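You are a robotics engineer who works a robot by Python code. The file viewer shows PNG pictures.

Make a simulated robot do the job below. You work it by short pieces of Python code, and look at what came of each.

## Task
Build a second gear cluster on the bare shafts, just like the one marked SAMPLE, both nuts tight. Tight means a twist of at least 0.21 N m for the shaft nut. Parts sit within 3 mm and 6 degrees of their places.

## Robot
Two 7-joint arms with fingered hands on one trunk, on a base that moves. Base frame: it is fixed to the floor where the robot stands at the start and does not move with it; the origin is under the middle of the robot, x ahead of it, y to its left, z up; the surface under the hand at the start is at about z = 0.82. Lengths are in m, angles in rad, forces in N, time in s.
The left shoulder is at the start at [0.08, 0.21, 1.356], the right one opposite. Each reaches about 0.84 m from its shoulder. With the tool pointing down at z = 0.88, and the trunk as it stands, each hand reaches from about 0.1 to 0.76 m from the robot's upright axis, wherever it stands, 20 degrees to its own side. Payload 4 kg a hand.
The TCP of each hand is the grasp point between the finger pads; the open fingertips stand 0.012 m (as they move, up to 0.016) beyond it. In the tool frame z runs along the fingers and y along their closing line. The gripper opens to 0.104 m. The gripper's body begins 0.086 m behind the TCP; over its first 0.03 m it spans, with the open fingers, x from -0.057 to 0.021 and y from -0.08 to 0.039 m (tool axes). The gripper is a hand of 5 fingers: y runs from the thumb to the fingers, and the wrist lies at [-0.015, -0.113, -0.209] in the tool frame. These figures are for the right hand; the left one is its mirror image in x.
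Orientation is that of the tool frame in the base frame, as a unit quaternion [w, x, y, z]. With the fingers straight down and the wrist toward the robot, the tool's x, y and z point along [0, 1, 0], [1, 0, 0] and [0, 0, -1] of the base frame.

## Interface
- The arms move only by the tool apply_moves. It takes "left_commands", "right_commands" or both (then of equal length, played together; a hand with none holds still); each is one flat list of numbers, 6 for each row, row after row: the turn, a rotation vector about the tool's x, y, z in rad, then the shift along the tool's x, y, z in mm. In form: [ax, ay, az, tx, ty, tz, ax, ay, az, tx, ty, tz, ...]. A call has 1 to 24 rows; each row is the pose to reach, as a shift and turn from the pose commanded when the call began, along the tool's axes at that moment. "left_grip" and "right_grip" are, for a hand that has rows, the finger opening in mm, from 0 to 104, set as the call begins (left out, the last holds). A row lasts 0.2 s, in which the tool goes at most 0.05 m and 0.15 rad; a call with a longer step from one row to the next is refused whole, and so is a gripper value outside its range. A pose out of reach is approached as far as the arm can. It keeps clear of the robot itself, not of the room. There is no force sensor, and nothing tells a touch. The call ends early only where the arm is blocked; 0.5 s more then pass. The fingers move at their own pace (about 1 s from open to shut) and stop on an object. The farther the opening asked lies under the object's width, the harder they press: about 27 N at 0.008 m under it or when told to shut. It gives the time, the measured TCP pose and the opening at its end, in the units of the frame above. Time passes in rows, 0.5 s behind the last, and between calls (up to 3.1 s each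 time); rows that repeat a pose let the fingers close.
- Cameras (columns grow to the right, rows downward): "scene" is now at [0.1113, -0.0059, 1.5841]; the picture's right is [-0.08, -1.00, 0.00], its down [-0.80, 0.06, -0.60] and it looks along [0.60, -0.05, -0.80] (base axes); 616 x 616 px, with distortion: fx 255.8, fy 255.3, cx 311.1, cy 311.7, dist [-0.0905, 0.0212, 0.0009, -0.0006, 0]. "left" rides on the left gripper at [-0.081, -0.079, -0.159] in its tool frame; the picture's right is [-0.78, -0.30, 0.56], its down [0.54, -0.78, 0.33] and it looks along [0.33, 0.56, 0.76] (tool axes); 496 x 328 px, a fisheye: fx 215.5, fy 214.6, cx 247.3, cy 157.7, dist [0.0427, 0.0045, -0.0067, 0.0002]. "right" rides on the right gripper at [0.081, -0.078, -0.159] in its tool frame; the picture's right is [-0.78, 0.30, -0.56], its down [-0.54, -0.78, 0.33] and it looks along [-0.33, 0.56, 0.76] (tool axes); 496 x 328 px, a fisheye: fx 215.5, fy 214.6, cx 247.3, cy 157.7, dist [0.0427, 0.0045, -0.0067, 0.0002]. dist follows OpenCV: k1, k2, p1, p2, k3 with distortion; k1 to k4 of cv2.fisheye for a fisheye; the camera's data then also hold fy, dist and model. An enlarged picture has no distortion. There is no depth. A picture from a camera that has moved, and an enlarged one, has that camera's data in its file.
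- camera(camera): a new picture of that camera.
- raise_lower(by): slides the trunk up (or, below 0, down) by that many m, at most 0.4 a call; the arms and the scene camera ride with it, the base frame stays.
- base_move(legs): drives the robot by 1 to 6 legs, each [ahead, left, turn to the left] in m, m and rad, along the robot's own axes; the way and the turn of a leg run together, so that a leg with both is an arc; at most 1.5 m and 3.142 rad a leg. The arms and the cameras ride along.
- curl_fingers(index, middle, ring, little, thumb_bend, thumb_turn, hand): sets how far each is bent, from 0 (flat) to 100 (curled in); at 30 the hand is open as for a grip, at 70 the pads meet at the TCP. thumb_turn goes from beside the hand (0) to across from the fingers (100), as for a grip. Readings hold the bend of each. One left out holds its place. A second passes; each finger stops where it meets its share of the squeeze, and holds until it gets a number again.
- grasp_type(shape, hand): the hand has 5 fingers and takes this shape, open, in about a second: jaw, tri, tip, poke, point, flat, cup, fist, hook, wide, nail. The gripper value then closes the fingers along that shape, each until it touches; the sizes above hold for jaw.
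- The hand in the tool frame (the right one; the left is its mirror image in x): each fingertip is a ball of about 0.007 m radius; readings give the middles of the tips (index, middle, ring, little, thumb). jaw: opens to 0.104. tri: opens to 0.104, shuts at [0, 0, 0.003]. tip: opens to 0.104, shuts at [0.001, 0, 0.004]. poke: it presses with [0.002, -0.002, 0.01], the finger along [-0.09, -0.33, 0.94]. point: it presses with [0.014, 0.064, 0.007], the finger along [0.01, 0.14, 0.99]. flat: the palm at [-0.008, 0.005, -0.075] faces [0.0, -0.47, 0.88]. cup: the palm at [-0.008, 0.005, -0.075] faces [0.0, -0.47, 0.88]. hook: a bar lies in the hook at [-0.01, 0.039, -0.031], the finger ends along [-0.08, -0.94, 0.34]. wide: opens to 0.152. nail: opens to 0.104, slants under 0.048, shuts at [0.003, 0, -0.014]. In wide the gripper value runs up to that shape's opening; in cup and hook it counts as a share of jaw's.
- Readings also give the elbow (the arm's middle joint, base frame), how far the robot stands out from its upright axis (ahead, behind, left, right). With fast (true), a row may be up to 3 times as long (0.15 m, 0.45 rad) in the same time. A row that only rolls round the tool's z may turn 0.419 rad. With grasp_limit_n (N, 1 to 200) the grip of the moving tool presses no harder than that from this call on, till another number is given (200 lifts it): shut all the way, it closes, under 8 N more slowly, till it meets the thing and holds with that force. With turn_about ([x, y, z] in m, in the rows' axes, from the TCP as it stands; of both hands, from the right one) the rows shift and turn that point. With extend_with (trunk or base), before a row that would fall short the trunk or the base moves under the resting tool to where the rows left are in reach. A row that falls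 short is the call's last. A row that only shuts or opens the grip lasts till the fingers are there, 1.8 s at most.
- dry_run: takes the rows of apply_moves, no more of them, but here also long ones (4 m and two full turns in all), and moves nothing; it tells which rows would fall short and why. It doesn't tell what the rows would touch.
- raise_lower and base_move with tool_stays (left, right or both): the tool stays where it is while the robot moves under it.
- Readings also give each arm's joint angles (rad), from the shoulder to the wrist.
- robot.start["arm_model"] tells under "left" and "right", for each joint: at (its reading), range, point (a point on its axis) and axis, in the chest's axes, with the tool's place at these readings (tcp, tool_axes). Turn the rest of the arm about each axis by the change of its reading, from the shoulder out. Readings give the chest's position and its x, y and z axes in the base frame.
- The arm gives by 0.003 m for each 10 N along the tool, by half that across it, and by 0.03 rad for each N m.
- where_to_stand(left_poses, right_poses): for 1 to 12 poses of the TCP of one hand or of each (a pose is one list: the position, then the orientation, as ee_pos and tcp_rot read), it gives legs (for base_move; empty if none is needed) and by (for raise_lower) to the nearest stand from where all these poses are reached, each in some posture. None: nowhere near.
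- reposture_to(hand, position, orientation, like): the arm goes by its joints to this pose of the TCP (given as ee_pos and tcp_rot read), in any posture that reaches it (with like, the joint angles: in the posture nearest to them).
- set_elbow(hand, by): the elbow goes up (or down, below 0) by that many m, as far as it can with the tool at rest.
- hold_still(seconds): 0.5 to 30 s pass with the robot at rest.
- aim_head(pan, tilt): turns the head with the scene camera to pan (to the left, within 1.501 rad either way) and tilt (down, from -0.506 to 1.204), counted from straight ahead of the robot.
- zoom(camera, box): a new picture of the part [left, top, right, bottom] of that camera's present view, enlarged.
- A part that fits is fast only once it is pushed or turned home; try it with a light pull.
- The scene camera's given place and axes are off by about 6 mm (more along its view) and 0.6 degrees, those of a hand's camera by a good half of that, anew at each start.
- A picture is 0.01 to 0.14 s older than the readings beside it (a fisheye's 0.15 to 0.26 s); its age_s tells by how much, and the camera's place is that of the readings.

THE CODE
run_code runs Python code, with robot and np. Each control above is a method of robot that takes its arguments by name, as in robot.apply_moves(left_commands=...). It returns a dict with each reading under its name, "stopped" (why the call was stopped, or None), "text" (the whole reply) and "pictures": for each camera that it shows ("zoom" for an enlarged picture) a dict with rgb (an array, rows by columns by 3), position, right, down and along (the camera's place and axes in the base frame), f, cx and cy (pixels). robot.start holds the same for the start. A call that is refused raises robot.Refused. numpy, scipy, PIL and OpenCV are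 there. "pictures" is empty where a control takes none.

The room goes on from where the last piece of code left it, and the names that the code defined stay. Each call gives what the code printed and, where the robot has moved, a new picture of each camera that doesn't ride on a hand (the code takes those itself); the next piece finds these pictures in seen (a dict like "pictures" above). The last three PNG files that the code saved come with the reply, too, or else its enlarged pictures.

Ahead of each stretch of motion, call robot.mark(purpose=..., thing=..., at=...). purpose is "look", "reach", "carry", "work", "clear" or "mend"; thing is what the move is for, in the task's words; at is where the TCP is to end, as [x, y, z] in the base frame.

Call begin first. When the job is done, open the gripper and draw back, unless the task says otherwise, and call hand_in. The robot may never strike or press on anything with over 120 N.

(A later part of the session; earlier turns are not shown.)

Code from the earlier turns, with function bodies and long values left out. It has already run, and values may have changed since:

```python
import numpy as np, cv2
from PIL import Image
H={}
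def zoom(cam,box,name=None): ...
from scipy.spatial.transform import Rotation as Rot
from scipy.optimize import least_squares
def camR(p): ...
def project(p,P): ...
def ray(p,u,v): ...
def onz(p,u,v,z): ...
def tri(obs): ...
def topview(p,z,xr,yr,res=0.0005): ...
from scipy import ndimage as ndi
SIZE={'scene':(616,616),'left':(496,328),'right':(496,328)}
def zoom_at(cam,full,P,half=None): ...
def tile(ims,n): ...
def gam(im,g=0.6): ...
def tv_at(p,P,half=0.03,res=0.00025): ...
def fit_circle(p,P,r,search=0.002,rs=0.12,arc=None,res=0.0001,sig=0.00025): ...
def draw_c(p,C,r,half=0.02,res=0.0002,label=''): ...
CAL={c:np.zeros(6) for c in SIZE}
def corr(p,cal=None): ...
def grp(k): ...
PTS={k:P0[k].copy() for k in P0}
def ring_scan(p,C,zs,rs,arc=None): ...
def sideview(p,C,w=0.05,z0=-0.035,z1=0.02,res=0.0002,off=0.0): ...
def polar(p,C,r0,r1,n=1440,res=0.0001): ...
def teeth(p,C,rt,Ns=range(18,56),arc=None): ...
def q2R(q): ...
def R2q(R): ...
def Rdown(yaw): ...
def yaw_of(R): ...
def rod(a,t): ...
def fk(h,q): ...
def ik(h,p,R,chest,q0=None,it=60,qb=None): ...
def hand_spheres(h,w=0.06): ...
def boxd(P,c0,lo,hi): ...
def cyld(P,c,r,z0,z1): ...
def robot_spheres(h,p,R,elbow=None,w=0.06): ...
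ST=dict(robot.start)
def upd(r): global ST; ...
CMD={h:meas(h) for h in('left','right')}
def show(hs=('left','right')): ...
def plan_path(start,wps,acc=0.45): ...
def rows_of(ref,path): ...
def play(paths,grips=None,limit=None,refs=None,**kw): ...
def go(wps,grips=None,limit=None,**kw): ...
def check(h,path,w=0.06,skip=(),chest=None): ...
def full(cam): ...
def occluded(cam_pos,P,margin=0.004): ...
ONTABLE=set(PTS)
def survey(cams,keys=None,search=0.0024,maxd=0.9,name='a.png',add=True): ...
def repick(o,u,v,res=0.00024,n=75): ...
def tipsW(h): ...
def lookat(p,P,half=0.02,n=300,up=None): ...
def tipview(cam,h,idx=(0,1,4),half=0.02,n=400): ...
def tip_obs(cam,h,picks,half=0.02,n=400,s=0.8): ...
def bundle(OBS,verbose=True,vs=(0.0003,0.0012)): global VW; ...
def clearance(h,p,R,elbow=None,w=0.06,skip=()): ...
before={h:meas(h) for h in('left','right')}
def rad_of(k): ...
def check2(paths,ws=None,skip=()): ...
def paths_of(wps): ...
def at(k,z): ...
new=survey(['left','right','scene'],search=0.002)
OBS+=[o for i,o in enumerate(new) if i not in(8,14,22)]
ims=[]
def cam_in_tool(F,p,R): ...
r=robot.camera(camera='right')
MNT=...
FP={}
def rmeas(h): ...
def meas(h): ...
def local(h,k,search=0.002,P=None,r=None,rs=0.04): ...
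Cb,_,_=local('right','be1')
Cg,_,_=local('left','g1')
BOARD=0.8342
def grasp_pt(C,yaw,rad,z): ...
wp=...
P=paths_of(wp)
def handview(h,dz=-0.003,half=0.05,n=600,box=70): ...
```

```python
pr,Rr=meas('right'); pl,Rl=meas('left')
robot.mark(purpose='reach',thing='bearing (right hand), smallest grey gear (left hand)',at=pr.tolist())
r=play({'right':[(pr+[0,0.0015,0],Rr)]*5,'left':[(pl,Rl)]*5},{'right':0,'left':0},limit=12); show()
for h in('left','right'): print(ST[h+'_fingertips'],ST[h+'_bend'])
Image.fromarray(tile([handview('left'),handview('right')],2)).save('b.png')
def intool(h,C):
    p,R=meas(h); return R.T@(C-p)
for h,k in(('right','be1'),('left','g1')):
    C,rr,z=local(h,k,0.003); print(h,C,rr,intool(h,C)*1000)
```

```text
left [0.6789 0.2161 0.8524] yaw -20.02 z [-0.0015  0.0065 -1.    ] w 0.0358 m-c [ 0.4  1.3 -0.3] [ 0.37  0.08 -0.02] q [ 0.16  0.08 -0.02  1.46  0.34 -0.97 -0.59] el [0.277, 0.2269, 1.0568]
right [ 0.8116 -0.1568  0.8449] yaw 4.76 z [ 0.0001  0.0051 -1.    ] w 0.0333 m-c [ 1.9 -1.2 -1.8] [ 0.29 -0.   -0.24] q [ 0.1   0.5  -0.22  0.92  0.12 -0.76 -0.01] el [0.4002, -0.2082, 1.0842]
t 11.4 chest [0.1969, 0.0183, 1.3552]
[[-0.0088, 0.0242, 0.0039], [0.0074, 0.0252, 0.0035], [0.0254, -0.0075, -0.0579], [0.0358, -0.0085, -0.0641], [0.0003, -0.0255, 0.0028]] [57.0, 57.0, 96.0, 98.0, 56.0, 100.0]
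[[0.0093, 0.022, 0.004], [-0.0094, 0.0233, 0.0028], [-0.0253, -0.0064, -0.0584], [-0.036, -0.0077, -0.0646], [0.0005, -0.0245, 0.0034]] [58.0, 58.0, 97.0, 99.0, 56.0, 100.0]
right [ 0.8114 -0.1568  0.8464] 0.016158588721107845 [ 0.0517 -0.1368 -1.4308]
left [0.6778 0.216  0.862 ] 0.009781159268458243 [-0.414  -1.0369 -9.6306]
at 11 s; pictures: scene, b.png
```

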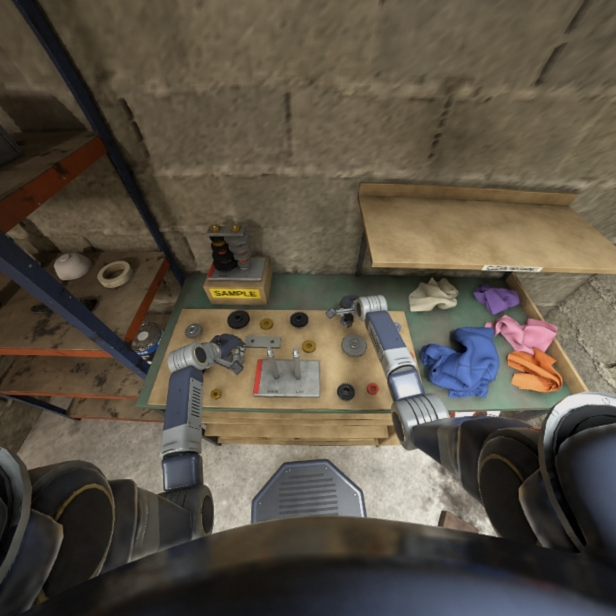

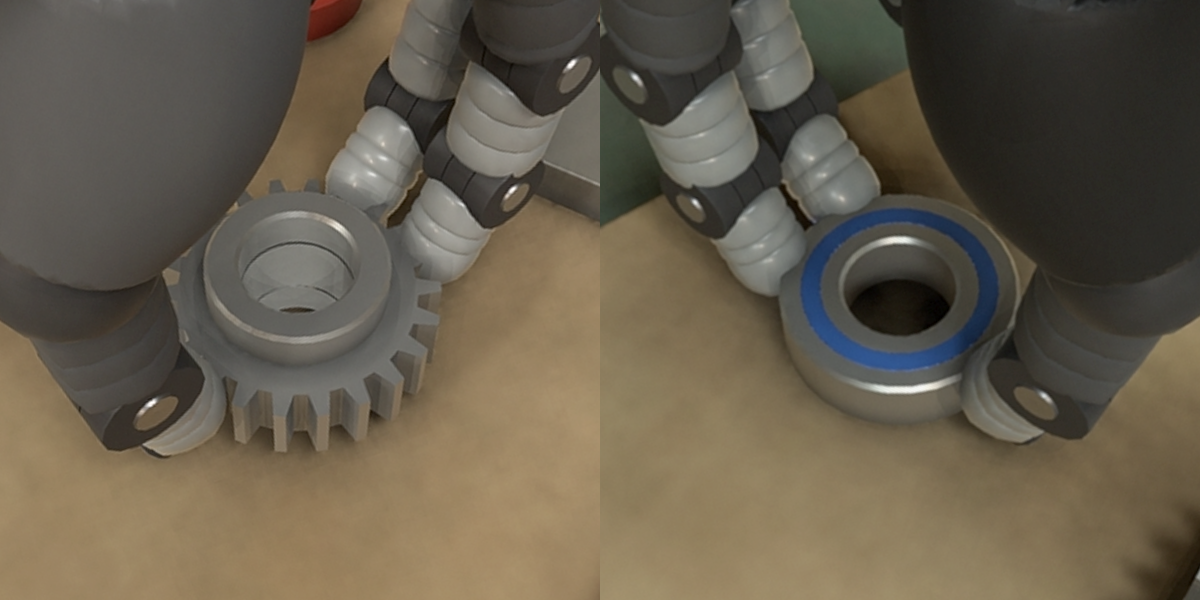

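```python
HELD={'right':'be1','left':'g1'}; ONTABLE-={'be1','g1'}
INH={}
for h,k in HELD.items():
    C,rr,z=local(h,k,0.003); p,R=meas(h); INH[h]=dict(c=R.T@(C-p),n=R.T@[0,0,1])
YB=np.degrees(np.arctan2(*(PTS['tM']-PTS['tL'])[[1,0]]))-90; print(YB)
def tcp_for(h,Ctop,R): return np.array(Ctop)-R@INH[h]['c']
Rb=Rdown(YB)
hov=tcp_for('right',PTS['tM']+[0,0,0.0124+0.012],Rb)
pr,Rr=meas('right'); pl,Rl=meas('left')
wp={'right':[(pr+[0,0,0.04],Rr,0.12,0.025),([0.665,-0.09,0.93],Rdown(4),0.22,0.06),([0.625,-0.06,1.075],Rdown(0),0.22,0.06),(hov+[0,-0.012,0.02],Rb,0.2,0.02),(hov,Rb,0.1)],
    'left':[(pl+[0,0,0.05],Rl,0.12,0.03),([0.615,0.335,1.04],Rdown(-35),0.15)]}
P=paths_of(wp); print(check2(P))
pe,Re=P['left'][-1]; Fl=dict(FP['left'][1]); Fl['position']=pe+Re@MNT['left'][0]; Fl['right'],Fl['down'],Fl['along']=(Re@MNT['left'][1]).T
print(project(Fl,[PTS['tM'],PTS['tL'],PTS['tM']-[0,0,0.18]]))
for p,R in P['right']: print(p.round(3),clearance('right',p,R,None,0.035))
```

```text
-4.796041231342073
({'l:tM': 57, 'r:shelf': 11, 'r:tM': 13, 'r:tL': 29}, 15)
[[350.0514  11.2858]
 [365.21   -15.4004]
 [370.6877  93.1047]]
[ 0.812 -0.157  0.857] {'shelf': 45, 'sample': 260, 'tM': 173, 'tL': 126}
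[ 0.808 -0.155  0.878] {'shelf': 23, 'sample': 261, 'tM': 170, 'tL': 124}
[ 0.787 -0.146  0.892] {'shelf': 11, 'sample': 262, 'tM': 153, 'tL': 104}
[ 0.752 -0.13   0.903] {'shelf': 20, 'sample': 262, 'tM': 126, 'tL': 74}
[ 0.716 -0.113  0.914] {'shelf': 46, 'sample': 267, 'tM': 106, 'tL': 53}
[ 0.683 -0.097  0.932] {'shelf': 76, 'sample': 275, 'tM': 101, 'tL': 56}
[ 0.659 -0.084  0.962] {'shelf': 87, 'sample': 284, 'tM': 114, 'tL': 84}
[ 0.646 -0.075  1.   ] {'shelf': 74, 'sample': 288, 'tM': 142, 'tL': 77}
[ 0.635 -0.065  1.039] {'shelf': 57, 'sample': 290, 'tM': 136, 'tL': 70}
[ 0.625 -0.039  1.066] {'shelf': 75, 'sample': 284, 'tM': 113, 'tL': 51}
[ 0.62  -0.004  1.075] {'shelf': 109, 'sample': 272, 'tM': 82, 'tL': 32}
[0.616 0.034 1.074] {'shelf': 145, 'sample': 262, 'tM': 51, 'tL': 29}
[0.613 0.065 1.073] {'shelf': 176, 'sample': 257, 'tM': 33, 'tL': 41}
[0.612 0.082 1.064] {'shelf': 192, 'sample': 255, 'tM': 21, 'tL': 45}
[0.612 0.088 1.054] {'shelf': 199, 'sample': 254, 'tM': 13, 'tL': 45}
at 11 s; pictures: 237_zoom.png, 238_zoom.png
```

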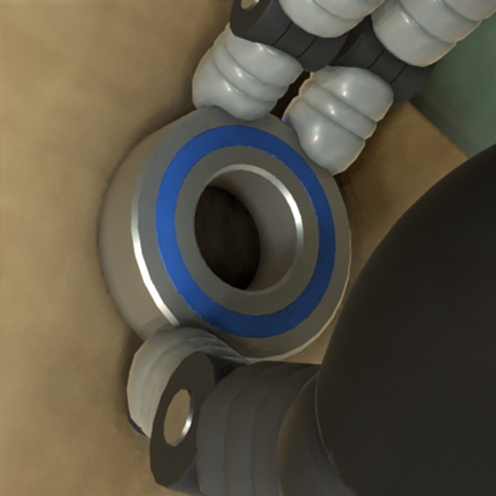

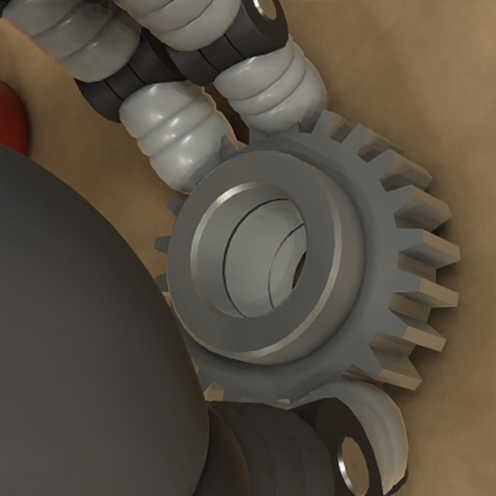

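```python
wp={'right':[(pr+[0,0,0.033],Rr,0.12,0.02),([0.68,-0.09,0.895],Rdown(4),0.22,0.06),([0.625,-0.06,1.075],Rdown(0),0.22,0.06),(hov+[0,-0.012,0.02],Rb,0.2,0.02),(hov,Rb,0.1)],
    'left':[(pl+[0,0,0.05],Rl,0.12,0.03),([0.60,0.325,1.085],Rdown(-38),0.15)]}
P=paths_of(wp); print(check2(P))
robot.mark(purpose='carry',thing='bearing to the MAIN shaft',at=hov.tolist())
play(P); show(); print(hov)
Image.fromarray(tile([handview('left'),handview('right')],2)).save('b.png')
def inhand(h,k,search=0.002):
    p,R=meas(h); C,rr,z=local(h,k,search,P=p+R@INH[h]['c']); return C,rr,z
for h,k in HELD.items():
    C,rr,z=inhand(h,k); print(h,C,rr,intool(h,C)*1000)
def xview(cam,P,half=0.04,n=600,box=None):
    F=corr(full(cam)); z=zoom_at(cam,F,P,box)
    if z is None: return None,np.zeros((n,n,3),np.uint8)
    v=lookat(z,np.array(P),half,n); return v,gam(v['rgb'],0.8)
v1,i1=xview('left',PTS['tM']+[0,0,0.03],0.07,box=60); v2,i2=xview('scene',PTS['tM'],0.07)
Image.fromarray(tile([i1,i2],2)).save('a.png')
```

```text
({'l:tM': 57, 'r:shelf': 24, 'r:tM': 13, 'r:tL': 29}, 15)
left [0.598  0.3238 1.0849] yaw -37.96 z [-0.0018 -0.0044 -1.    ] w 0.0354 m-c [-1.2 -1.3  0.4] [0.12 0.19 0.02] q [ 0.7   0.4  -0.08  1.94  0.73 -2.01 -0.85] el [0.3482, 0.2919, 1.0711]
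right [0.6075 0.0887 1.0527] yaw -4.51 z [-0.004 -0.003 -1.   ] w 0.032 m-c [-1.6 -0.5 -1.9] [0.12 0.23 0.05] q [-0.52  0.49 -0.49  1.72 -0.35 -1.82  0.92] el [0.3898, -0.1362, 1.0844]
t 15.5 chest [0.1969, 0.0216, 1.3562]
[0.612  0.0879 1.054 ]
right [0.607  0.0897 1.0541] 0.016099653047945132 [ 0.9205 -0.6472 -1.4318]
left [0.5972 0.3247 1.0946] 0.009174923627904754 [ 0.1558 -1.1421 -9.6336]
at 16 s; pictures: scene, b.png, a.png
```

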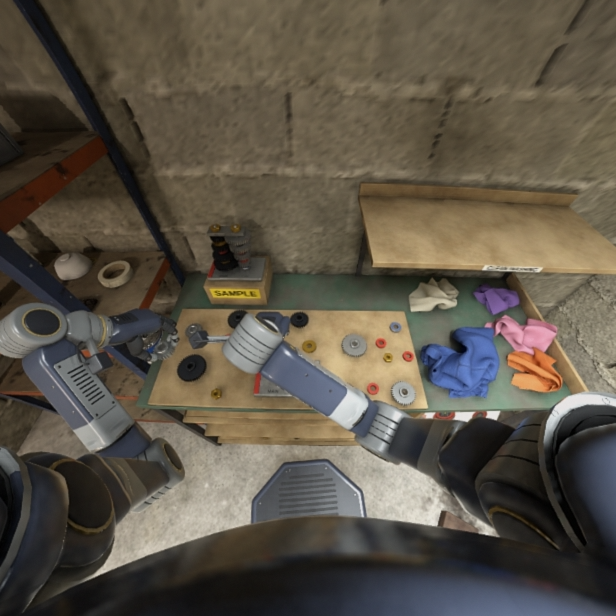

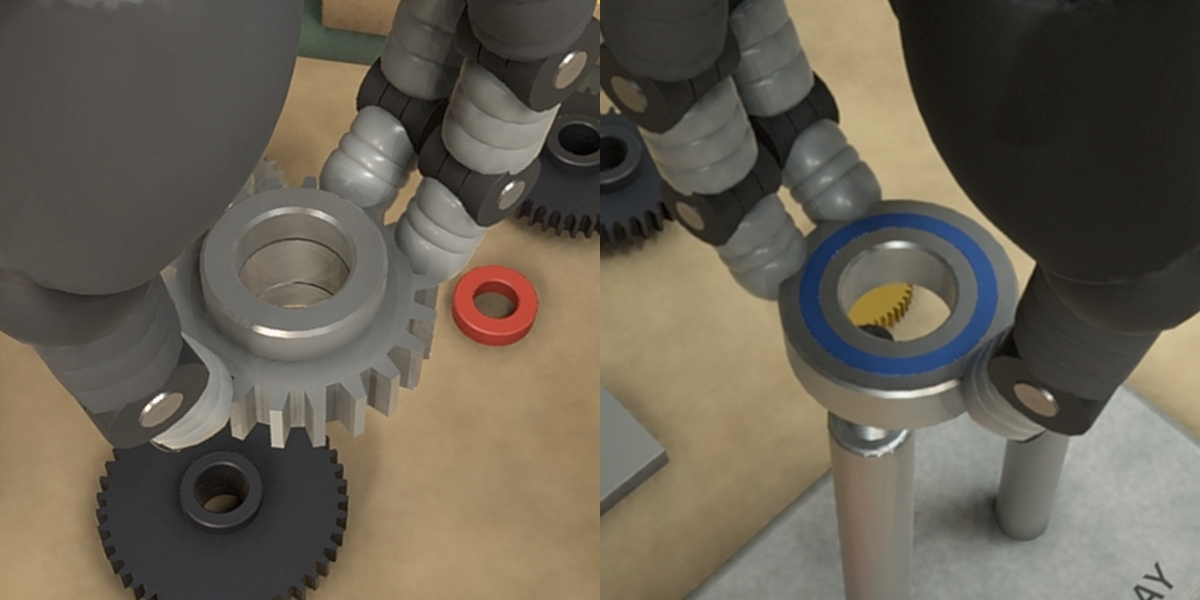

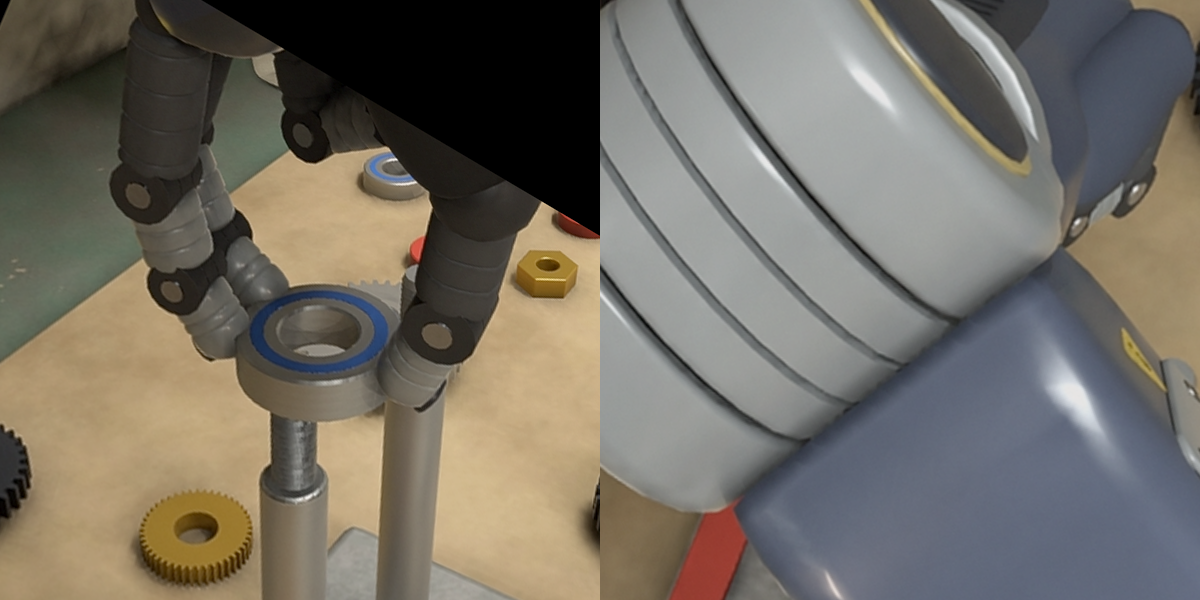

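```python
def edge_maps(p,sig=0.8):
    im=np.log(p['rgb'].astype(np.float32)+12)
    return (np.stack([ndi.gaussian_filter(im[...,c],sig,order=(0,1)) for c in range(3)],-1),np.stack([ndi.gaussian_filter(im[...,c],sig,order=(1,0)) for c in range(3)],-1))
def circ_pts(C,n,r,th):
    e1=np.cross([0,1,0],n); e1/=np.linalg.norm(e1); e2=np.cross(n,e1)
    return C+r*(np.cos(th)[:,None]*e1+np.sin(th)[:,None]*e2)
def fit3d(views,C,radii,free_z=True,tilt=True,n0=(0,0,1)):
    """pose of coaxial circles [(r,dz)] from the edges in several pictures"""
    from scipy.optimize import minimize
    th=np.linspace(0,2*np.pi,120,endpoint=False); n0=np.array(n0,float)
    def un(x):
        n=n0+np.array([x[3],x[4],0])*0.03*tilt; return C+np.array([x[0],x[1],x[2]*free_z])/1000,n/np.linalg.norm(n)
    x=np.zeros(5)
    for sig in(3,1.2):
        EM=[edge_maps(p,sig) for p in views]
        def sc(x):
            c,n=un(x); s=0
            for p,(gx,gy) in zip(views,EM):
                for r,dz in radii:
                    uv=project(p,circ_pts(c+dz*n,n,r,th)); t=np.roll(uv,-1,0)-np.roll(uv,1,0); t/=np.linalg.norm(t,axis=1)[:,None]
                    a=np.stack([ndi.map_coordinates(gx[...,k],uv.T[::-1],order=1) for k in range(3)],1); b=np.stack([ndi.map_coordinates(gy[...,k],uv.T[::-1],order=1) for k in range(3)],1)
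                    s+=np.mean(np.sqrt(np.linalg.norm(a*t[:,1:]-b*t[:,:1],axis=1)))
            return -s
        x=minimize(sc,x,method='Nelder-Mead',options=dict(initial_simplex=np.vstack([x,x+0.4*np.eye(5)]),xatol=0.01,fatol=1e-6,maxfev=1500)).x
    return un(x)
def shaft_off(p,k,z0,z1,r=0.00875):
    """sideways offset (mm, along t) of the shaft's outline from where PTS puts it"""
    C=PTS[k].copy(); C[2]=(z0+z1)/2; n=(p['position']-C)*[1,1,0]; D=np.linalg.norm(n); n/=D; t=np.cross([0,0,1],n)
    im=np.log(sideview(p,C,0.016,z0-C[2],z1-C[2],0.0001).astype(np.float32)+12)
    g=np.sqrt(np.linalg.norm(np.stack([ndi.gaussian_filter(im[...,c],(3,1.5),order=(0,1)) for c in range(3)],-1),axis=2)).mean(0)
    a=np.arange(-0.016,0.016,0.0001)[:len(g)]; best=max((np.interp(o-rr,a,g)+np.interp(o+rr,a,g),o,rr) for o in np.arange(-0.004,0.004,0.00005) for rr in np.arange(r-0.0003,r+0.0004,0.00005))
    return round(best[1]*1000,2),round(best[2]*1000,2),t
Cr,rr,zr=inhand('right','be1'); zl=corr(zoom_at('left',corr(FP['left'][1]),Cr-[0,0,0.02]))
Cl,rl,s=fit_circle(zl,Cr,0.0161,0.003,0.03); print(Cr,Cl,rl, tri([(zr,*project(zr,Cr)[0]),(zl,*project(zl,Cl)[0])]))
print('own',fit3d([zr],Cr,[(0.0161,0),(0.0123,0)])); print('left',fit3d([zl],Cl,[(0.0161,0),(0.0123,0)]))
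zr2=corr(zoom_at('right',corr(FP['right'][1]),PTS['tM']-[0,0,0.05]))
print(shaft_off(zl,'tM',0.975,0.995),shaft_off(zr2,'tM',0.95,0.985))
new=survey(['left','right'],keys=[k for k in sorted(ONTABLE) if k[0]!='t'],search=0.002)
```

```text
[0.607  0.0897 1.0541] [0.6067 0.0879 1.0541] 0.01622426512187229 (array([0.6055, 0.0911, 1.0567]), [np.float64(0.32), np.float64(0.32)])
own (array([0.6053, 0.0914, 1.0573]), array([-0.003 , -0.0028,  1.    ]))
left (array([0.6026, 0.0958, 1.0607]), array([ 0.0064, -0.004 ,  1.    ]))
(np.float64(-1.55), np.float64(8.85), array([-0.8818, -0.4717,  0.    ])) (np.float64(-2.95), np.float64(8.95), array([-0.7562, -0.6543,  0.    ]))
[(0, 'bk1', 'l', [1.0, 1.2]), (1, 'bk2', 'l', [1.5, 0.8]), (2, 'bk3', 'l', [0.9, 1.0]), (3, 'bk4', 'l', [0.8, 0.6]), (4, 'brA', 'l', [1.5, 0.8]), (5, 'brB', 'l', [1.0, 0.8]), (6, 'g2', 'l', [2.2, -1.5]), (7, 'hA', 'l', [1.3, 0.9]), (8, 'hB', 'l', [1.2, 0.9]), (9, 'n1', 'l', [1.3, 1.2]), (10, 'r1', 'l', [1.4, 0.9]), (11, 'bk1', 'r', [1.6, 1.5]), (12, 'bk2', 'r', [1.4, 1.8]), (13, 'bk3', 'r', [1.2, 2.2]), (14, 'bk4', 'r', [1.5, 2.8]), (15, 'brA', 'r', [1.4, 1.8]), (16, 'brB', 'r', [-1.7, -1.9]), (17, 'g2', 'r', [1.6, 1.4]), (18, 'g3', 'r', [1.5, 2.4]), (19, 'hA', 'r', [1.5, 2.0]), (20, 'hB', 'r', [1.5, 2.1]), (21, 'n1', 'r', [2.1, 2.0]), (22, 'r1', 'r', [1.3, 1.5]), (23, 'r4', 'r', [1.7, 3.3])]
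at 16 s; pictures: a.png
```

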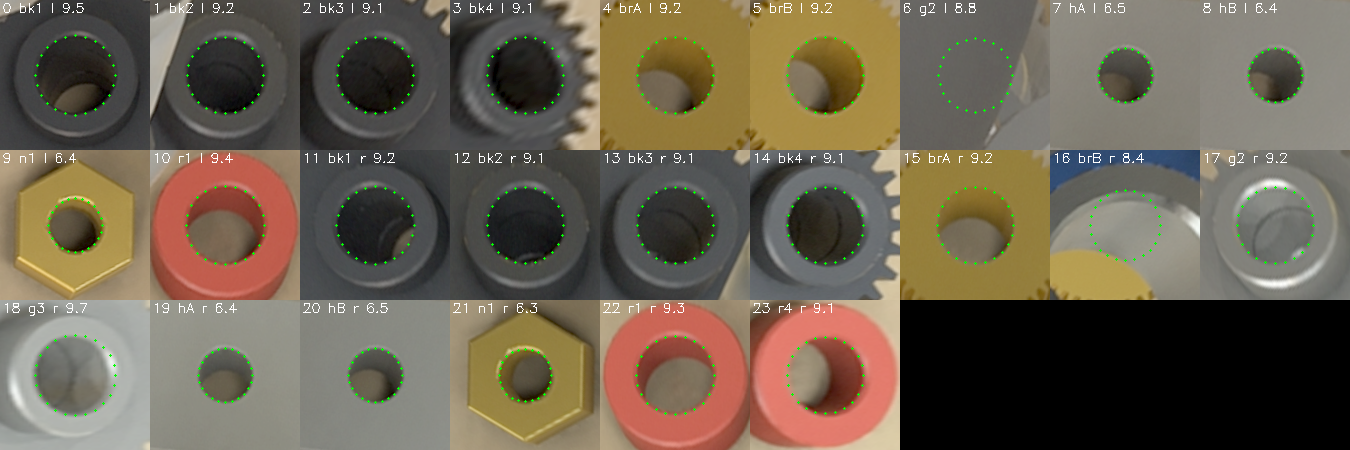

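```python
OBS+=[o for i,o in enumerate(new) if i not in(6,16,18,3)]
OBS=[o for o in OBS if not(o['k']=='tM' and o['view']==('right',0.0))]
def vcorr(p,vw):
    cal={p['cam']:CAL[p['cam']]+vw}; q={k:v for k,v in p.items() if k!='corr'}; return corr(q,cal)
bundle(OBS,vs=(0.001,0.0018))
def raw_zoom(cam,P,half=None):
    F=FP[cam][1] if cam in FP and FP[cam][0]==ST['t'] else full(cam)
    return zoom_at(cam,corr(F),P,half)
vr=VW['right',ST['t']]; vl=VW['left',ST['t']]
zr=vcorr(raw_zoom('right',Cr),vr); zl=vcorr(raw_zoom('left',Cr-[0,0,0.02]),vl)
a=fit_circle(zr,Cr,0.0161,0.003,0.03); b=fit_circle(zl,Cr,0.0161,0.003,0.03); print(a,b)
print(tri([(zr,*project(zr,a[0])[0]),(zl,*project(zl,b[0])[0])]))
zr2=vcorr(raw_zoom('right',PTS['tM']-[0,0,0.05]),vr)
print(shaft_off(zl,'tM',0.975,0.995),shaft_off(zr2,'tM',0.95,0.985))
for o in (zr,zl): print(o['position']-corr(FP[o['cam']][1])['position'])
```

```text
scene [ 2.03 -0.37 -4.29] [ 0.02   0.251 -0.151] sd [1.2 1.1 1.1 1.5 1.6 1.4]
left [-4.63  3.81  3.98] [-0.364 -0.269 -0.071] sd [0.6 0.6 1.2 1.3 1.2 1.3]
right [ 2.71 -1.62 -0.67] [-0.203  0.314  0.171] sd [0.6 0.6 1.2 1.3 1.4 1.3]
rms 0.12 [('bk4', ('right', 0.0), 0.33), ('n1', ('scene', 0.0), 0.28), ('r2', ('scene', 0.0), 0.26), ('r4', ('right', 0.0), 0.26), ('r1', ('right', 0.0), 0.25)] tips [0.5 0.1 2.1 0.3 0.6 1.4 0.2 0.4 2.2 1.3] odo [ 0.0001 -0.0001  0.    ]
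z {'be': (0.8454, 1.3), 'br': (0.8438, 1.2), 'gear': (0.8611, 1.2), 'h': (0.8436, 1.2), 'n': (0.8456, 1.2), 'r': (0.8432, 1.3), 't': (1.0303, 1.1)}
('scene', 4.5) [ 0.1  -0.1  -0.14] [ 0.01  0.   -0.01]
('left', 6.8) [-0.13 -0.56  0.64] [-0.   -0.04 -0.01]
('right', 6.8) [-0.71 -0.7   1.26] [0.03 0.05 0.02]
('scene', 6.8) [0.09 0.09 0.19] [-0.  0. -0.]
('left', 8.6) [-0.71  0.33 -0.01] [-0.01 -0.07 -0.  ]
('right', 8.6) [ 0.59 -0.01  0.  ] [ 0.01 -0.01  0.06]
('scene', 8.6) [ 0.07  0.08 -0.28] [-0.01  0.01  0.  ]
('left', 15.5) [ 0.35 -0.02 -0.09] [-0.01  0.03 -0.04]
('right', 15.5) [ 1.28  0.9  -0.62] [-0.03  0.01 -0.05]
tM [0.6129 0.0878 1.0303] tL [0.6071 0.0223 1.0303] 0.06574000144403301 0.0657664057875975
(array([0.6062, 0.0876, 1.0541]), np.float64(0.016148800869040685), np.float64(0.3276856834736662)) (array([0.6061, 0.088 , 1.0541]), np.float64(0.016168097650221532), np.float64(0.3000071082382474))
(array([0.6065, 0.0872, 1.0535]), [np.float64(0.05), np.float64(0.05)])
(np.float64(-0.1), np.float64(8.9), array([-0.8803, -0.4744,  0.    ])) (np.float64(-0.05), np.float64(8.95), array([-0.7426, -0.6697,  0.    ]))
[-0.0008 -0.0012  0.0009]
[-0.0003 -0.0002 -0.0001]
at 16 s; pictures: 280_zoom.png, 281_zoom.png, 282_zoom.png
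```

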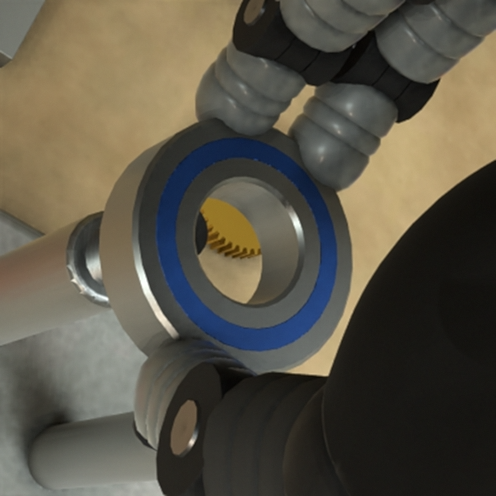

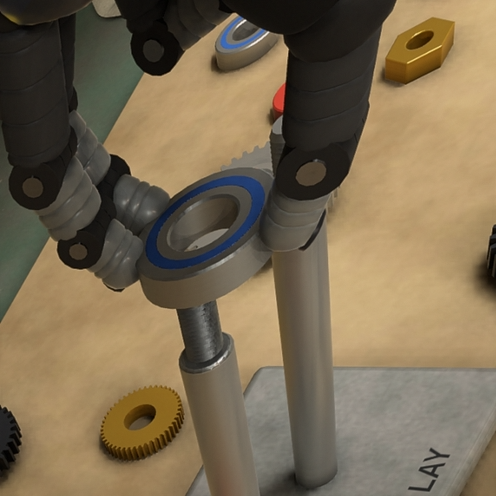

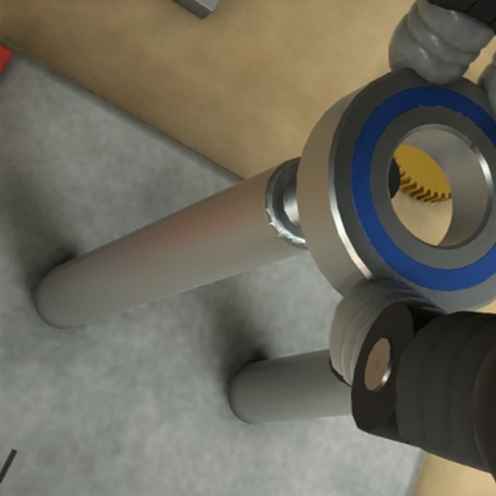

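```python
BOARD=PTS['r1'][2]-0.010
for h in INH: pass
INH['right']['c']=INH['right']['c']+[0,0,0.0005]
def localize(cam,keys=None,verbose=True,save=None):
    """per-picture pose correction from the parts still on the board and the stud tops"""
    F=full(cam); Fc=corr(F); obs=[]; ims=[]
    for k in (keys or sorted(ONTABLE)):
        P=PTS[k]; v=P-Fc['position']; L=np.linalg.norm(v)
        if v@Fc['along']/L<np.cos(np.radians(54)) or -v[2]/L<0.4 or occluded(Fc['position'],P,0.002): continue
        u,w=project(Fc,P)[0]; W,Hh=SIZE[cam]
        if not(12<u<W-12 and 12<w<Hh-12): continue
        p=zoom_at(cam,Fc,P); pc=corr(p); C,rr,s=fit_circle(pc,P,rad_of(k),search=0.0036,rs=0)
        obs.append([k,p,project(pc,C)[0],L,s])
    def solve(obs):
        def f(x,rob):
            e=[]
            for k,p,uv,L,s in obs:
                pc=vcorr(p,x); e.append(np.cross(ray(pc,*uv),PTS[k]-pc['position'])*1000/max(0.12,0.45*L))
            e=np.array(e); n=np.linalg.norm(e,axis=1)[:,None]; e=e*np.sqrt(np.log1p(n**2/rob)*rob/np.maximum(n**2,1e-12))
            return np.r_[e.ravel(),x/np.repeat([0.0012,0.001],3)]
        x=np.zeros(6)
        for rob in(30,4): s=least_squares(f,x,x_scale=0.001,args=(rob,)); x=s.x
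        es=[np.linalg.norm(np.cross(ray(vcorr(p,x),*uv),PTS[k]-vcorr(p,x)['position']))*1000 for k,p,uv,L,_ in obs]
        return x,es,np.sqrt(np.diag(np.linalg.inv(s.jac.T@s.jac)))*1000
    if not obs: print('no landmarks'); return np.zeros(6)
    x,es,sd=solve(obs)
    for o in obs:
        pc=vcorr(o[1],x); C,rr,s=fit_circle(pc,PTS[o[0]],rad_of(o[0]),search=0.0004,rs=0); o[2]=project(pc,C)[0]
        ims.append(draw_c(pc,PTS[o[0]],rr,0.018,0.00024,o[0]))
    x,es,sd=solve(obs)
    if save: Image.fromarray(tile(ims,8)).save(save)
    if verbose: print('loc',cam,(camR(F)@x[:3]*1000).round(1),np.degrees(x[3:]).round(2),'sd',sd[:3].round(1),{o[0]:round(float(e),1) for o,e in zip(obs,es)})
    return x
def shift(h,ds,vs,blend=0.004):
    p,R=meas(h); return plan_path((p,R),[(p+np.array(d),R,v,blend) for d,v in zip(ds,vs)])
d=PTS['tM']-np.array([0.6063,0.0874,1.0538])
P={'right':shift('right',[[d[0],d[1],-0.006],[d[0],d[1],d[2]-0.007]],[0.04,0.05])}
robot.mark(purpose='carry',thing='bearing onto the MAIN shaft',at=P['right'][-1][0].tolist())
play(P); show(['right'])
vr=localize('right',save='c.png')
def part_now(h,k,vw,search=0.0024,rs=0.03):
    p,R=meas(h); F=FP[h][1]; Fc=corr(F); Fv=vcorr(F,vw)
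    P=Fv['position']+camR(Fv)@(camR(Fc).T@(p+R@INH[h]['c']-Fc['position']))
    z=vcorr(raw_zoom(h,p+R@INH[h]['c']),vw); C,rr,s=fit_circle(z,P,rad_of(k),search,rs); return C,rr,z
C,rr,z=part_now('right','be1',vr); T,_,_=fit_circle(z,PTS['tM'],0.0048,0.0015,0); print(C,rr,'stud',T,PTS['tM'])
v1,i1=xview('left',PTS['tM']+[0,0,0.0],0.05,box=60)
Image.fromarray(tile([handview('right'),i1],2)).save('b.png')
```

```text
right [0.6187 0.0874 1.0229] yaw -4.44 z [ 0.0016  0.0018 -1.    ] w 0.032 m-c [ 2.9 -2.2 -1.3] [ 0.39 -0.1   0.11] q [-0.5   0.44 -0.49  1.66 -0.35 -1.71  0.94] el [0.3789, -0.1452, 1.0776]
t 16.7 chest [0.1967, 0.0215, 1.3562]
loc right [-1.6  0.2  2. ] [-0.18  0.02 -0.17] sd [0.2 0.3 0.2] {'bk1': 0.3, 'bk2': 0.1, 'bk3': 0.1, 'bk4': 0.6, 'brA': 0.1, 'brB': 0.5, 'g2': 0.3, 'g3': 1.2, 'hA': 0.1, 'hB': 0.1, 'n1': 0.2, 'n2': 0.8, 'r1': 0.1, 'r4': 1.2, 'tM': 0.6}
[0.6159 0.0876 1.0258] 0.01610919058708363 stud [0.6122 0.0876 1.0303] [0.6129 0.0878 1.0303]
at 17 s; pictures: scene, c.png, b.png
```

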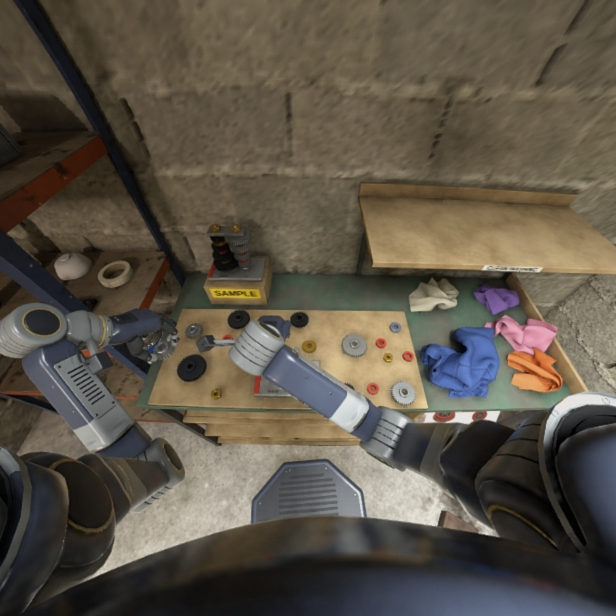

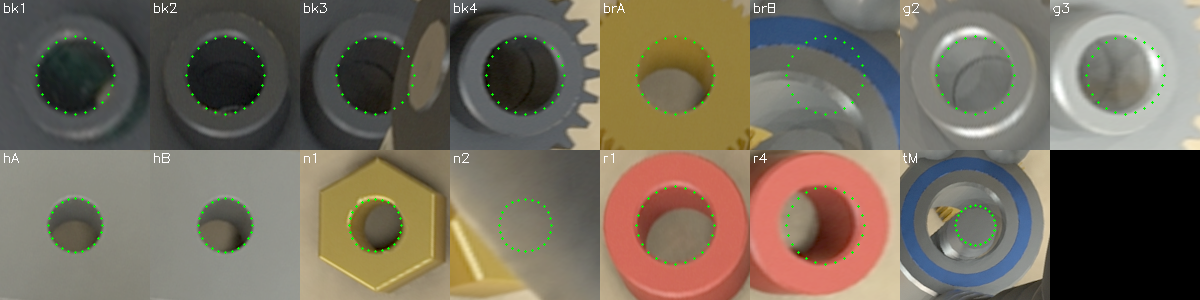

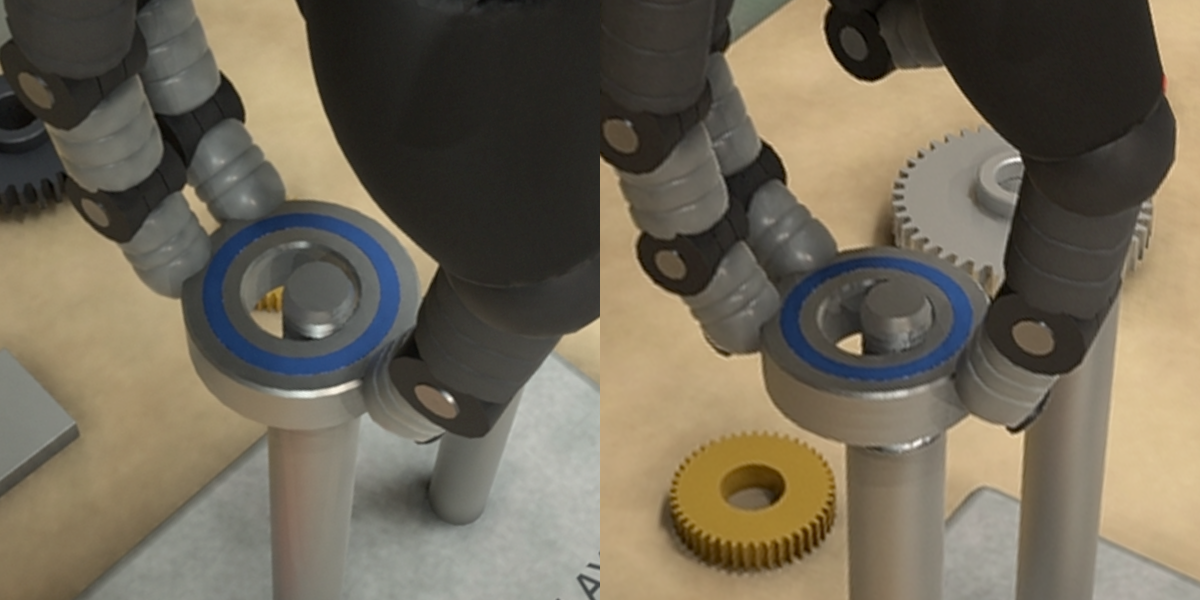

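```python
old=meas('right'); r=robot.camera(camera='right'); print({k:v for k,v in r.items() if k not in('pictures',)})
FP.clear(); print(old[0],meas('right')[0],rmeas('right')[0])
C,rr,z=part_now('right','be1',vr); T,_,_=fit_circle(z,PTS['tM'],0.0048,0.0015,0); print(C,rr,'stud',T,PTS['tM'])
def fkW(h):
    x,R,_,_=fk(h,ST[h+'_joint angles']); A=np.array(ST['chest axes']).T
    return np.array(ST['chest position'])+A@x,A@R
print(fkW('right')[0],CMD['right'][0],ST['right_joint angles'])
print(robot.dry_run(right_commands=[0,0,0,0,0,0]))
Image.fromarray(tile([handview('right')],1)).save('b.png')
```

```text
{'stopped': None, 'text': 'taken', 'taken': ''}
[0.6187 0.0874 1.0229] [0.6187 0.0874 1.0229] [0.6171 0.0873 1.0247]
[0.6159 0.0876 1.0258] 0.01611066729724303 stud [0.6122 0.0876 1.0303] [0.6129 0.0878 1.0303]
[0.615  0.0888 1.025 ] [0.6158 0.0896 1.0241] [-0.501, 0.443, -0.487, 1.665, -0.354, -1.707, 0.944]
{'stopped': None, 'text': 'every row is in reach\nright fingertips at the last pose, as now bent (base frame): [[0.639, 0.095, 1.02], [0.637, 0.077, 1.021], [0.609, 0.063, 1.089], [0.607, 0.052, 1.094], [0.592, 0.09, 1.021]]', 'every row is in reach': '', 'right fingertips at the last pose, as now bent (base frame)': [[0.639, 0.095, 1.02], [0.637, 0.077, 1.021], [0.609, 0.063, 1.089], [0.607, 0.052, 1.094], [0.592, 0.09, 1.021]], 'pictures': {}}
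at 17 s; pictures: scene, b.png
```

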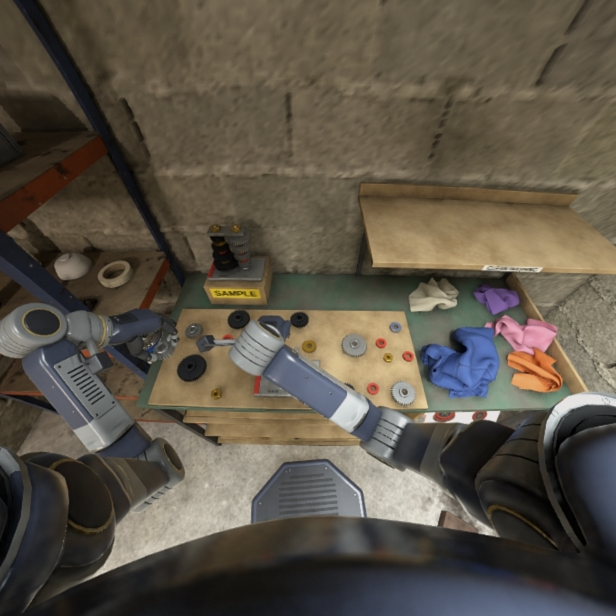

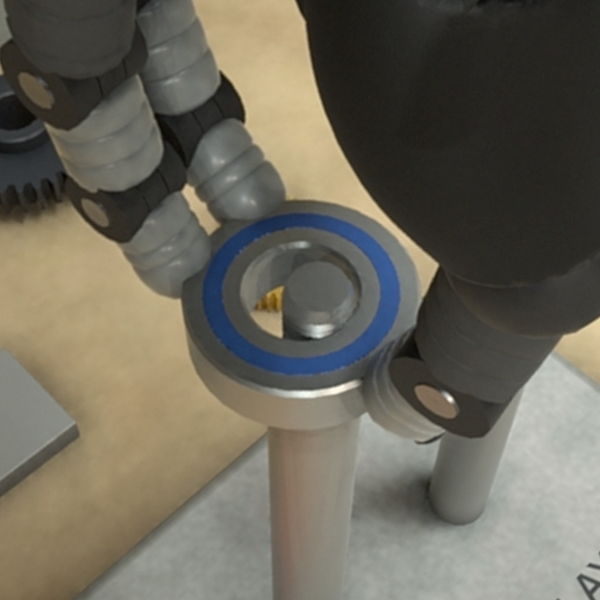

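```python
P={'right':shift('right',[[-0.0034,0.0001,-0.002],[-0.0034,0.0001,-0.0075]],[0.02,0.02],0.001)}
robot.mark(purpose='carry',thing='bearing onto the MAIN shaft',at=P['right'][-1][0].tolist())
play(P); show(['right']); print(rmeas('right')[0],fkW('right')[0],ST['right_joint angles'])
good=['bk1','bk2','bk3','brA','g2','hA','hB','n1','r1','bk4']
vr=localize('right',good)
C,rr,z=part_now('right','be1',vr); T,_,_=fit_circle(z,PTS['tM'],0.0048,0.0015,0); print(C,rr,'stud',T,PTS['tM'])
zl=vcorr(raw_zoom('left',C),vl); b=fit_circle(zl,C,0.0161,0.002,0.03); Tl=fit_circle(zl,PTS['tM'],0.0048,0.0015,0)[0]; print(b,Tl)
v1,i1=xview('left',PTS['tM']+[0,0,0.0],0.05,box=60)
Image.fromarray(tile([handview('right'),i1],2)).save('b.png')
```

```text
right [0.6132 0.0887 1.0172] yaw -4.47 z [ 0.0013  0.0017 -1.    ] w 0.0319 m-c [ 0.9 -0.9  0.6] [ 0.39 -0.08  0.09] q [-0.5   0.42 -0.49  1.67 -0.36 -1.7   0.96] el [0.3743, -0.149, 1.0773]
t 17.6 chest [0.1968, 0.0215, 1.3562]
[0.6151 0.0886 1.0173] [0.6106 0.0886 1.0183] [-0.504, 0.422, -0.492, 1.667, -0.365, -1.695, 0.956]
loc right [ 0.4 -0.5  1.5] [ 0.04 -0.01  0.01] sd [0.3 0.3 0.2] {'bk1': 0.2, 'bk2': 0.2, 'bk3': 0.0, 'brA': 0.0, 'g2': 0.1, 'hA': 0.1, 'hB': 0.0, 'n1': 0.1, 'r1': 0.1, 'bk4': 0.0}
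[0.613  0.0887 1.0197] 0.016108986642815657 stud [0.6131 0.0878 1.0303] [0.6129 0.0878 1.0303]
(array([0.6131, 0.0891, 1.0197]), np.float64(0.016151682594873307), np.float64(0.28846087861794134)) [0.6132 0.0878 1.0303]
at 18 s; pictures: scene, b.png
```

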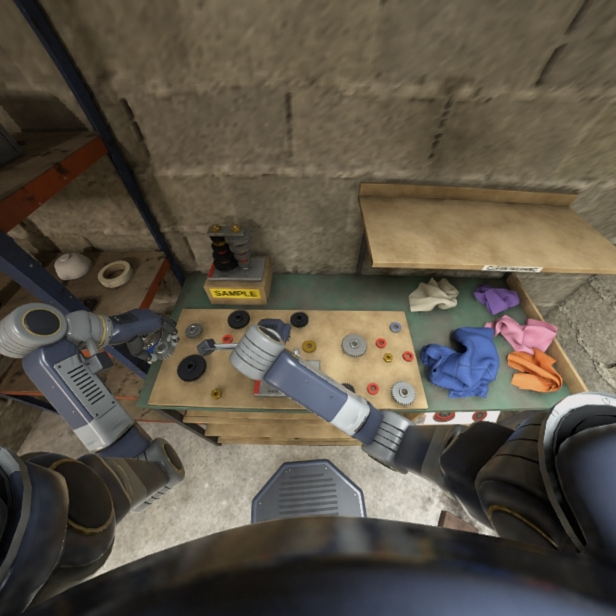

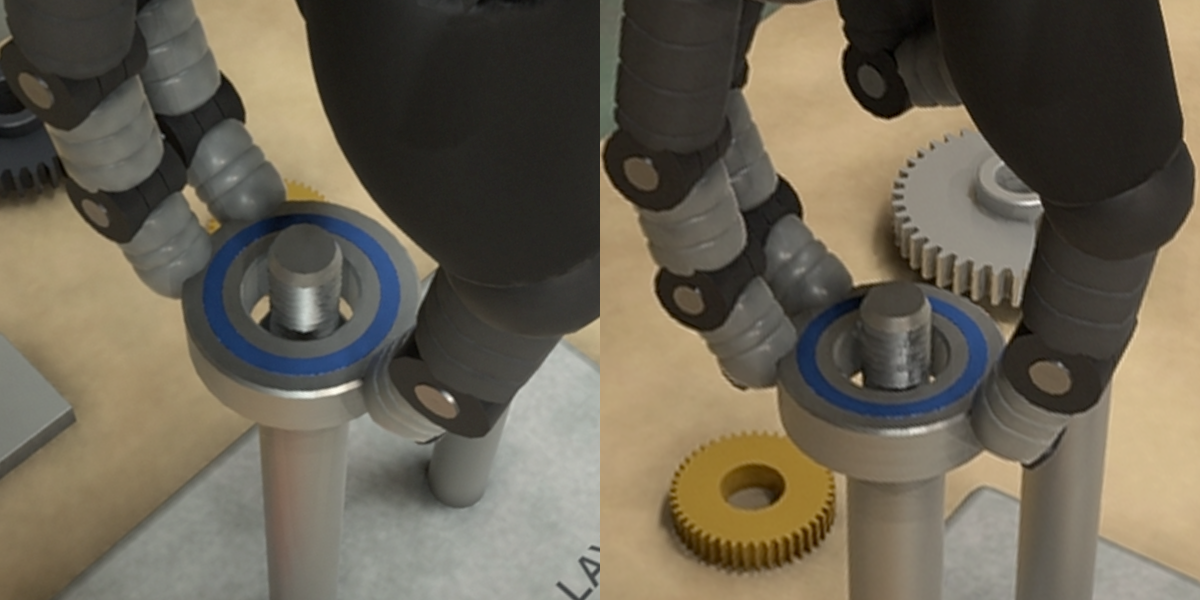

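```python
P={'right':shift('right',[[0,-0.001,-0.002],[0,-0.001,-0.02]],[0.015,0.025],0.001)}
robot.mark(purpose='carry',thing='bearing down the MAIN shaft',at=P['right'][-1][0].tolist())
play(P); show(['right']); print(rmeas('right')[0],fkW('right')[0],ST['right_fingertips'])
vr=localize('right',good)
C,rr,z=part_now('right','be1',vr); print(C,rr)
C,rr,z=inhand('right','be1'); print(intool('right',C)*1000,rr)
v1,i1=xview('left',PTS['tM']+[0,0,0.0],0.06,box=70)
Image.fromarray(tile([handview('right'),i1],2)).save('b.png')
```

```text
right [0.6146 0.0888 0.9973] yaw -4.49 z [ 0.0026  0.001  -1.    ] w 0.0328 m-c [2.3 0.3 0.7] [ 0.35 -0.15  0.06] q [-0.5   0.38 -0.5   1.63 -0.38 -1.63  0.98] el [0.3595, -0.1537, 1.0699]
t 19.0 chest [0.1968, 0.0217, 1.3562]
[0.6142 0.087  0.9972] [0.6112 0.0883 0.9973] [[0.0076, 0.0216, 0.004], [-0.009, 0.022, 0.0033], [-0.0255, -0.0036, -0.0655], [-0.0373, -0.0062, -0.0702], [0.001, -0.0236, 0.0031]]
loc right [-1.2 -1.3  0.9] [-0.01 -0.01  0.  ] sd [0.3 0.3 0.2] {'bk1': 0.1, 'bk2': 0.1, 'bk3': 0.1, 'brA': 0.0, 'g2': 0.1, 'hA': 0.1, 'hB': 0.1, 'n1': 0.1, 'r1': 0.0, 'bk4': 0.0}
[0.6125 0.0881 0.9991] 0.016126428734449406
[ 0.549  -0.9525 -0.9323] 0.016127313508919945
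at 19 s; pictures: scene, b.png
```

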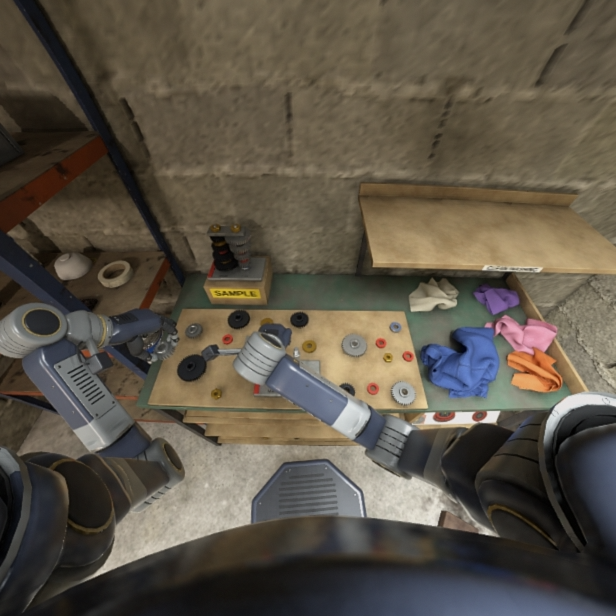

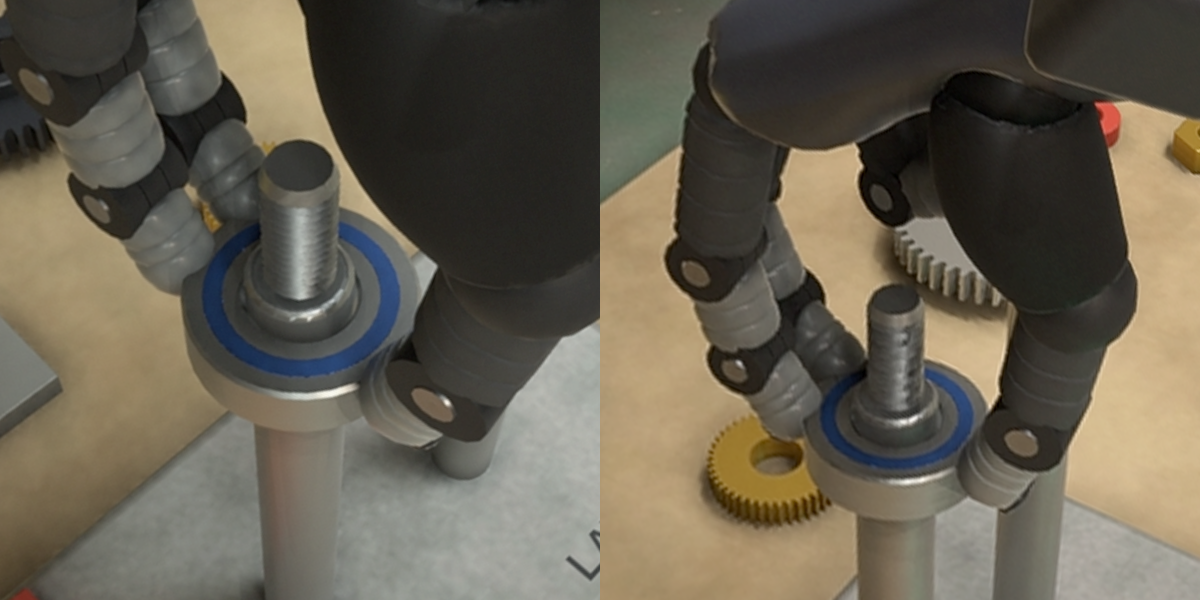

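```python
P={'right':shift('right',[[0,0,-0.031]],[0.06])}
robot.mark(purpose='carry',thing='bearing down the MAIN shaft',at=P['right'][-1][0].tolist())
play(P); show(['right'])
v1,i1=xview('left',PTS['tM']+[0,0,-0.02],0.07,box=70)
robot.mark(purpose='clear',thing='bearing',at=meas('right')[0].tolist())
play({'right':[meas('right')]*2},{'right':52}); show(['right'])
v2,i2=xview('left',PTS['tM']+[0,0,-0.17],0.07,box=60)
Image.fromarray(tile([i1,i2],2)).save('b.png')
```

```text
right [0.6145 0.0882 0.9642] yaw -4.41 z [ 0.0019  0.0013 -1.    ] w 0.0328 m-c [ 2.3 -0.1 -1.4] [ 0.37 -0.11  0.15] q [-0.49  0.33 -0.5   1.58 -0.4  -1.54  1.01] el [0.3485, -0.1584, 1.0663]
t 20.0 chest [0.197, 0.022, 1.3563]
right [0.6131 0.0872 0.9646] yaw -4.54 z [-0.0006  0.0015 -1.    ] w 0.0517 m-c [ 0.9 -1.1 -1. ] [0.38 0.03 0.01] q [-0.49  0.34 -0.5   1.58 -0.4  -1.54  1.01] el [0.3541, -0.1618, 1.0678]
t 21.7 chest [0.1967, 0.0215, 1.3562]
at 22 s; pictures: scene, b.png
```

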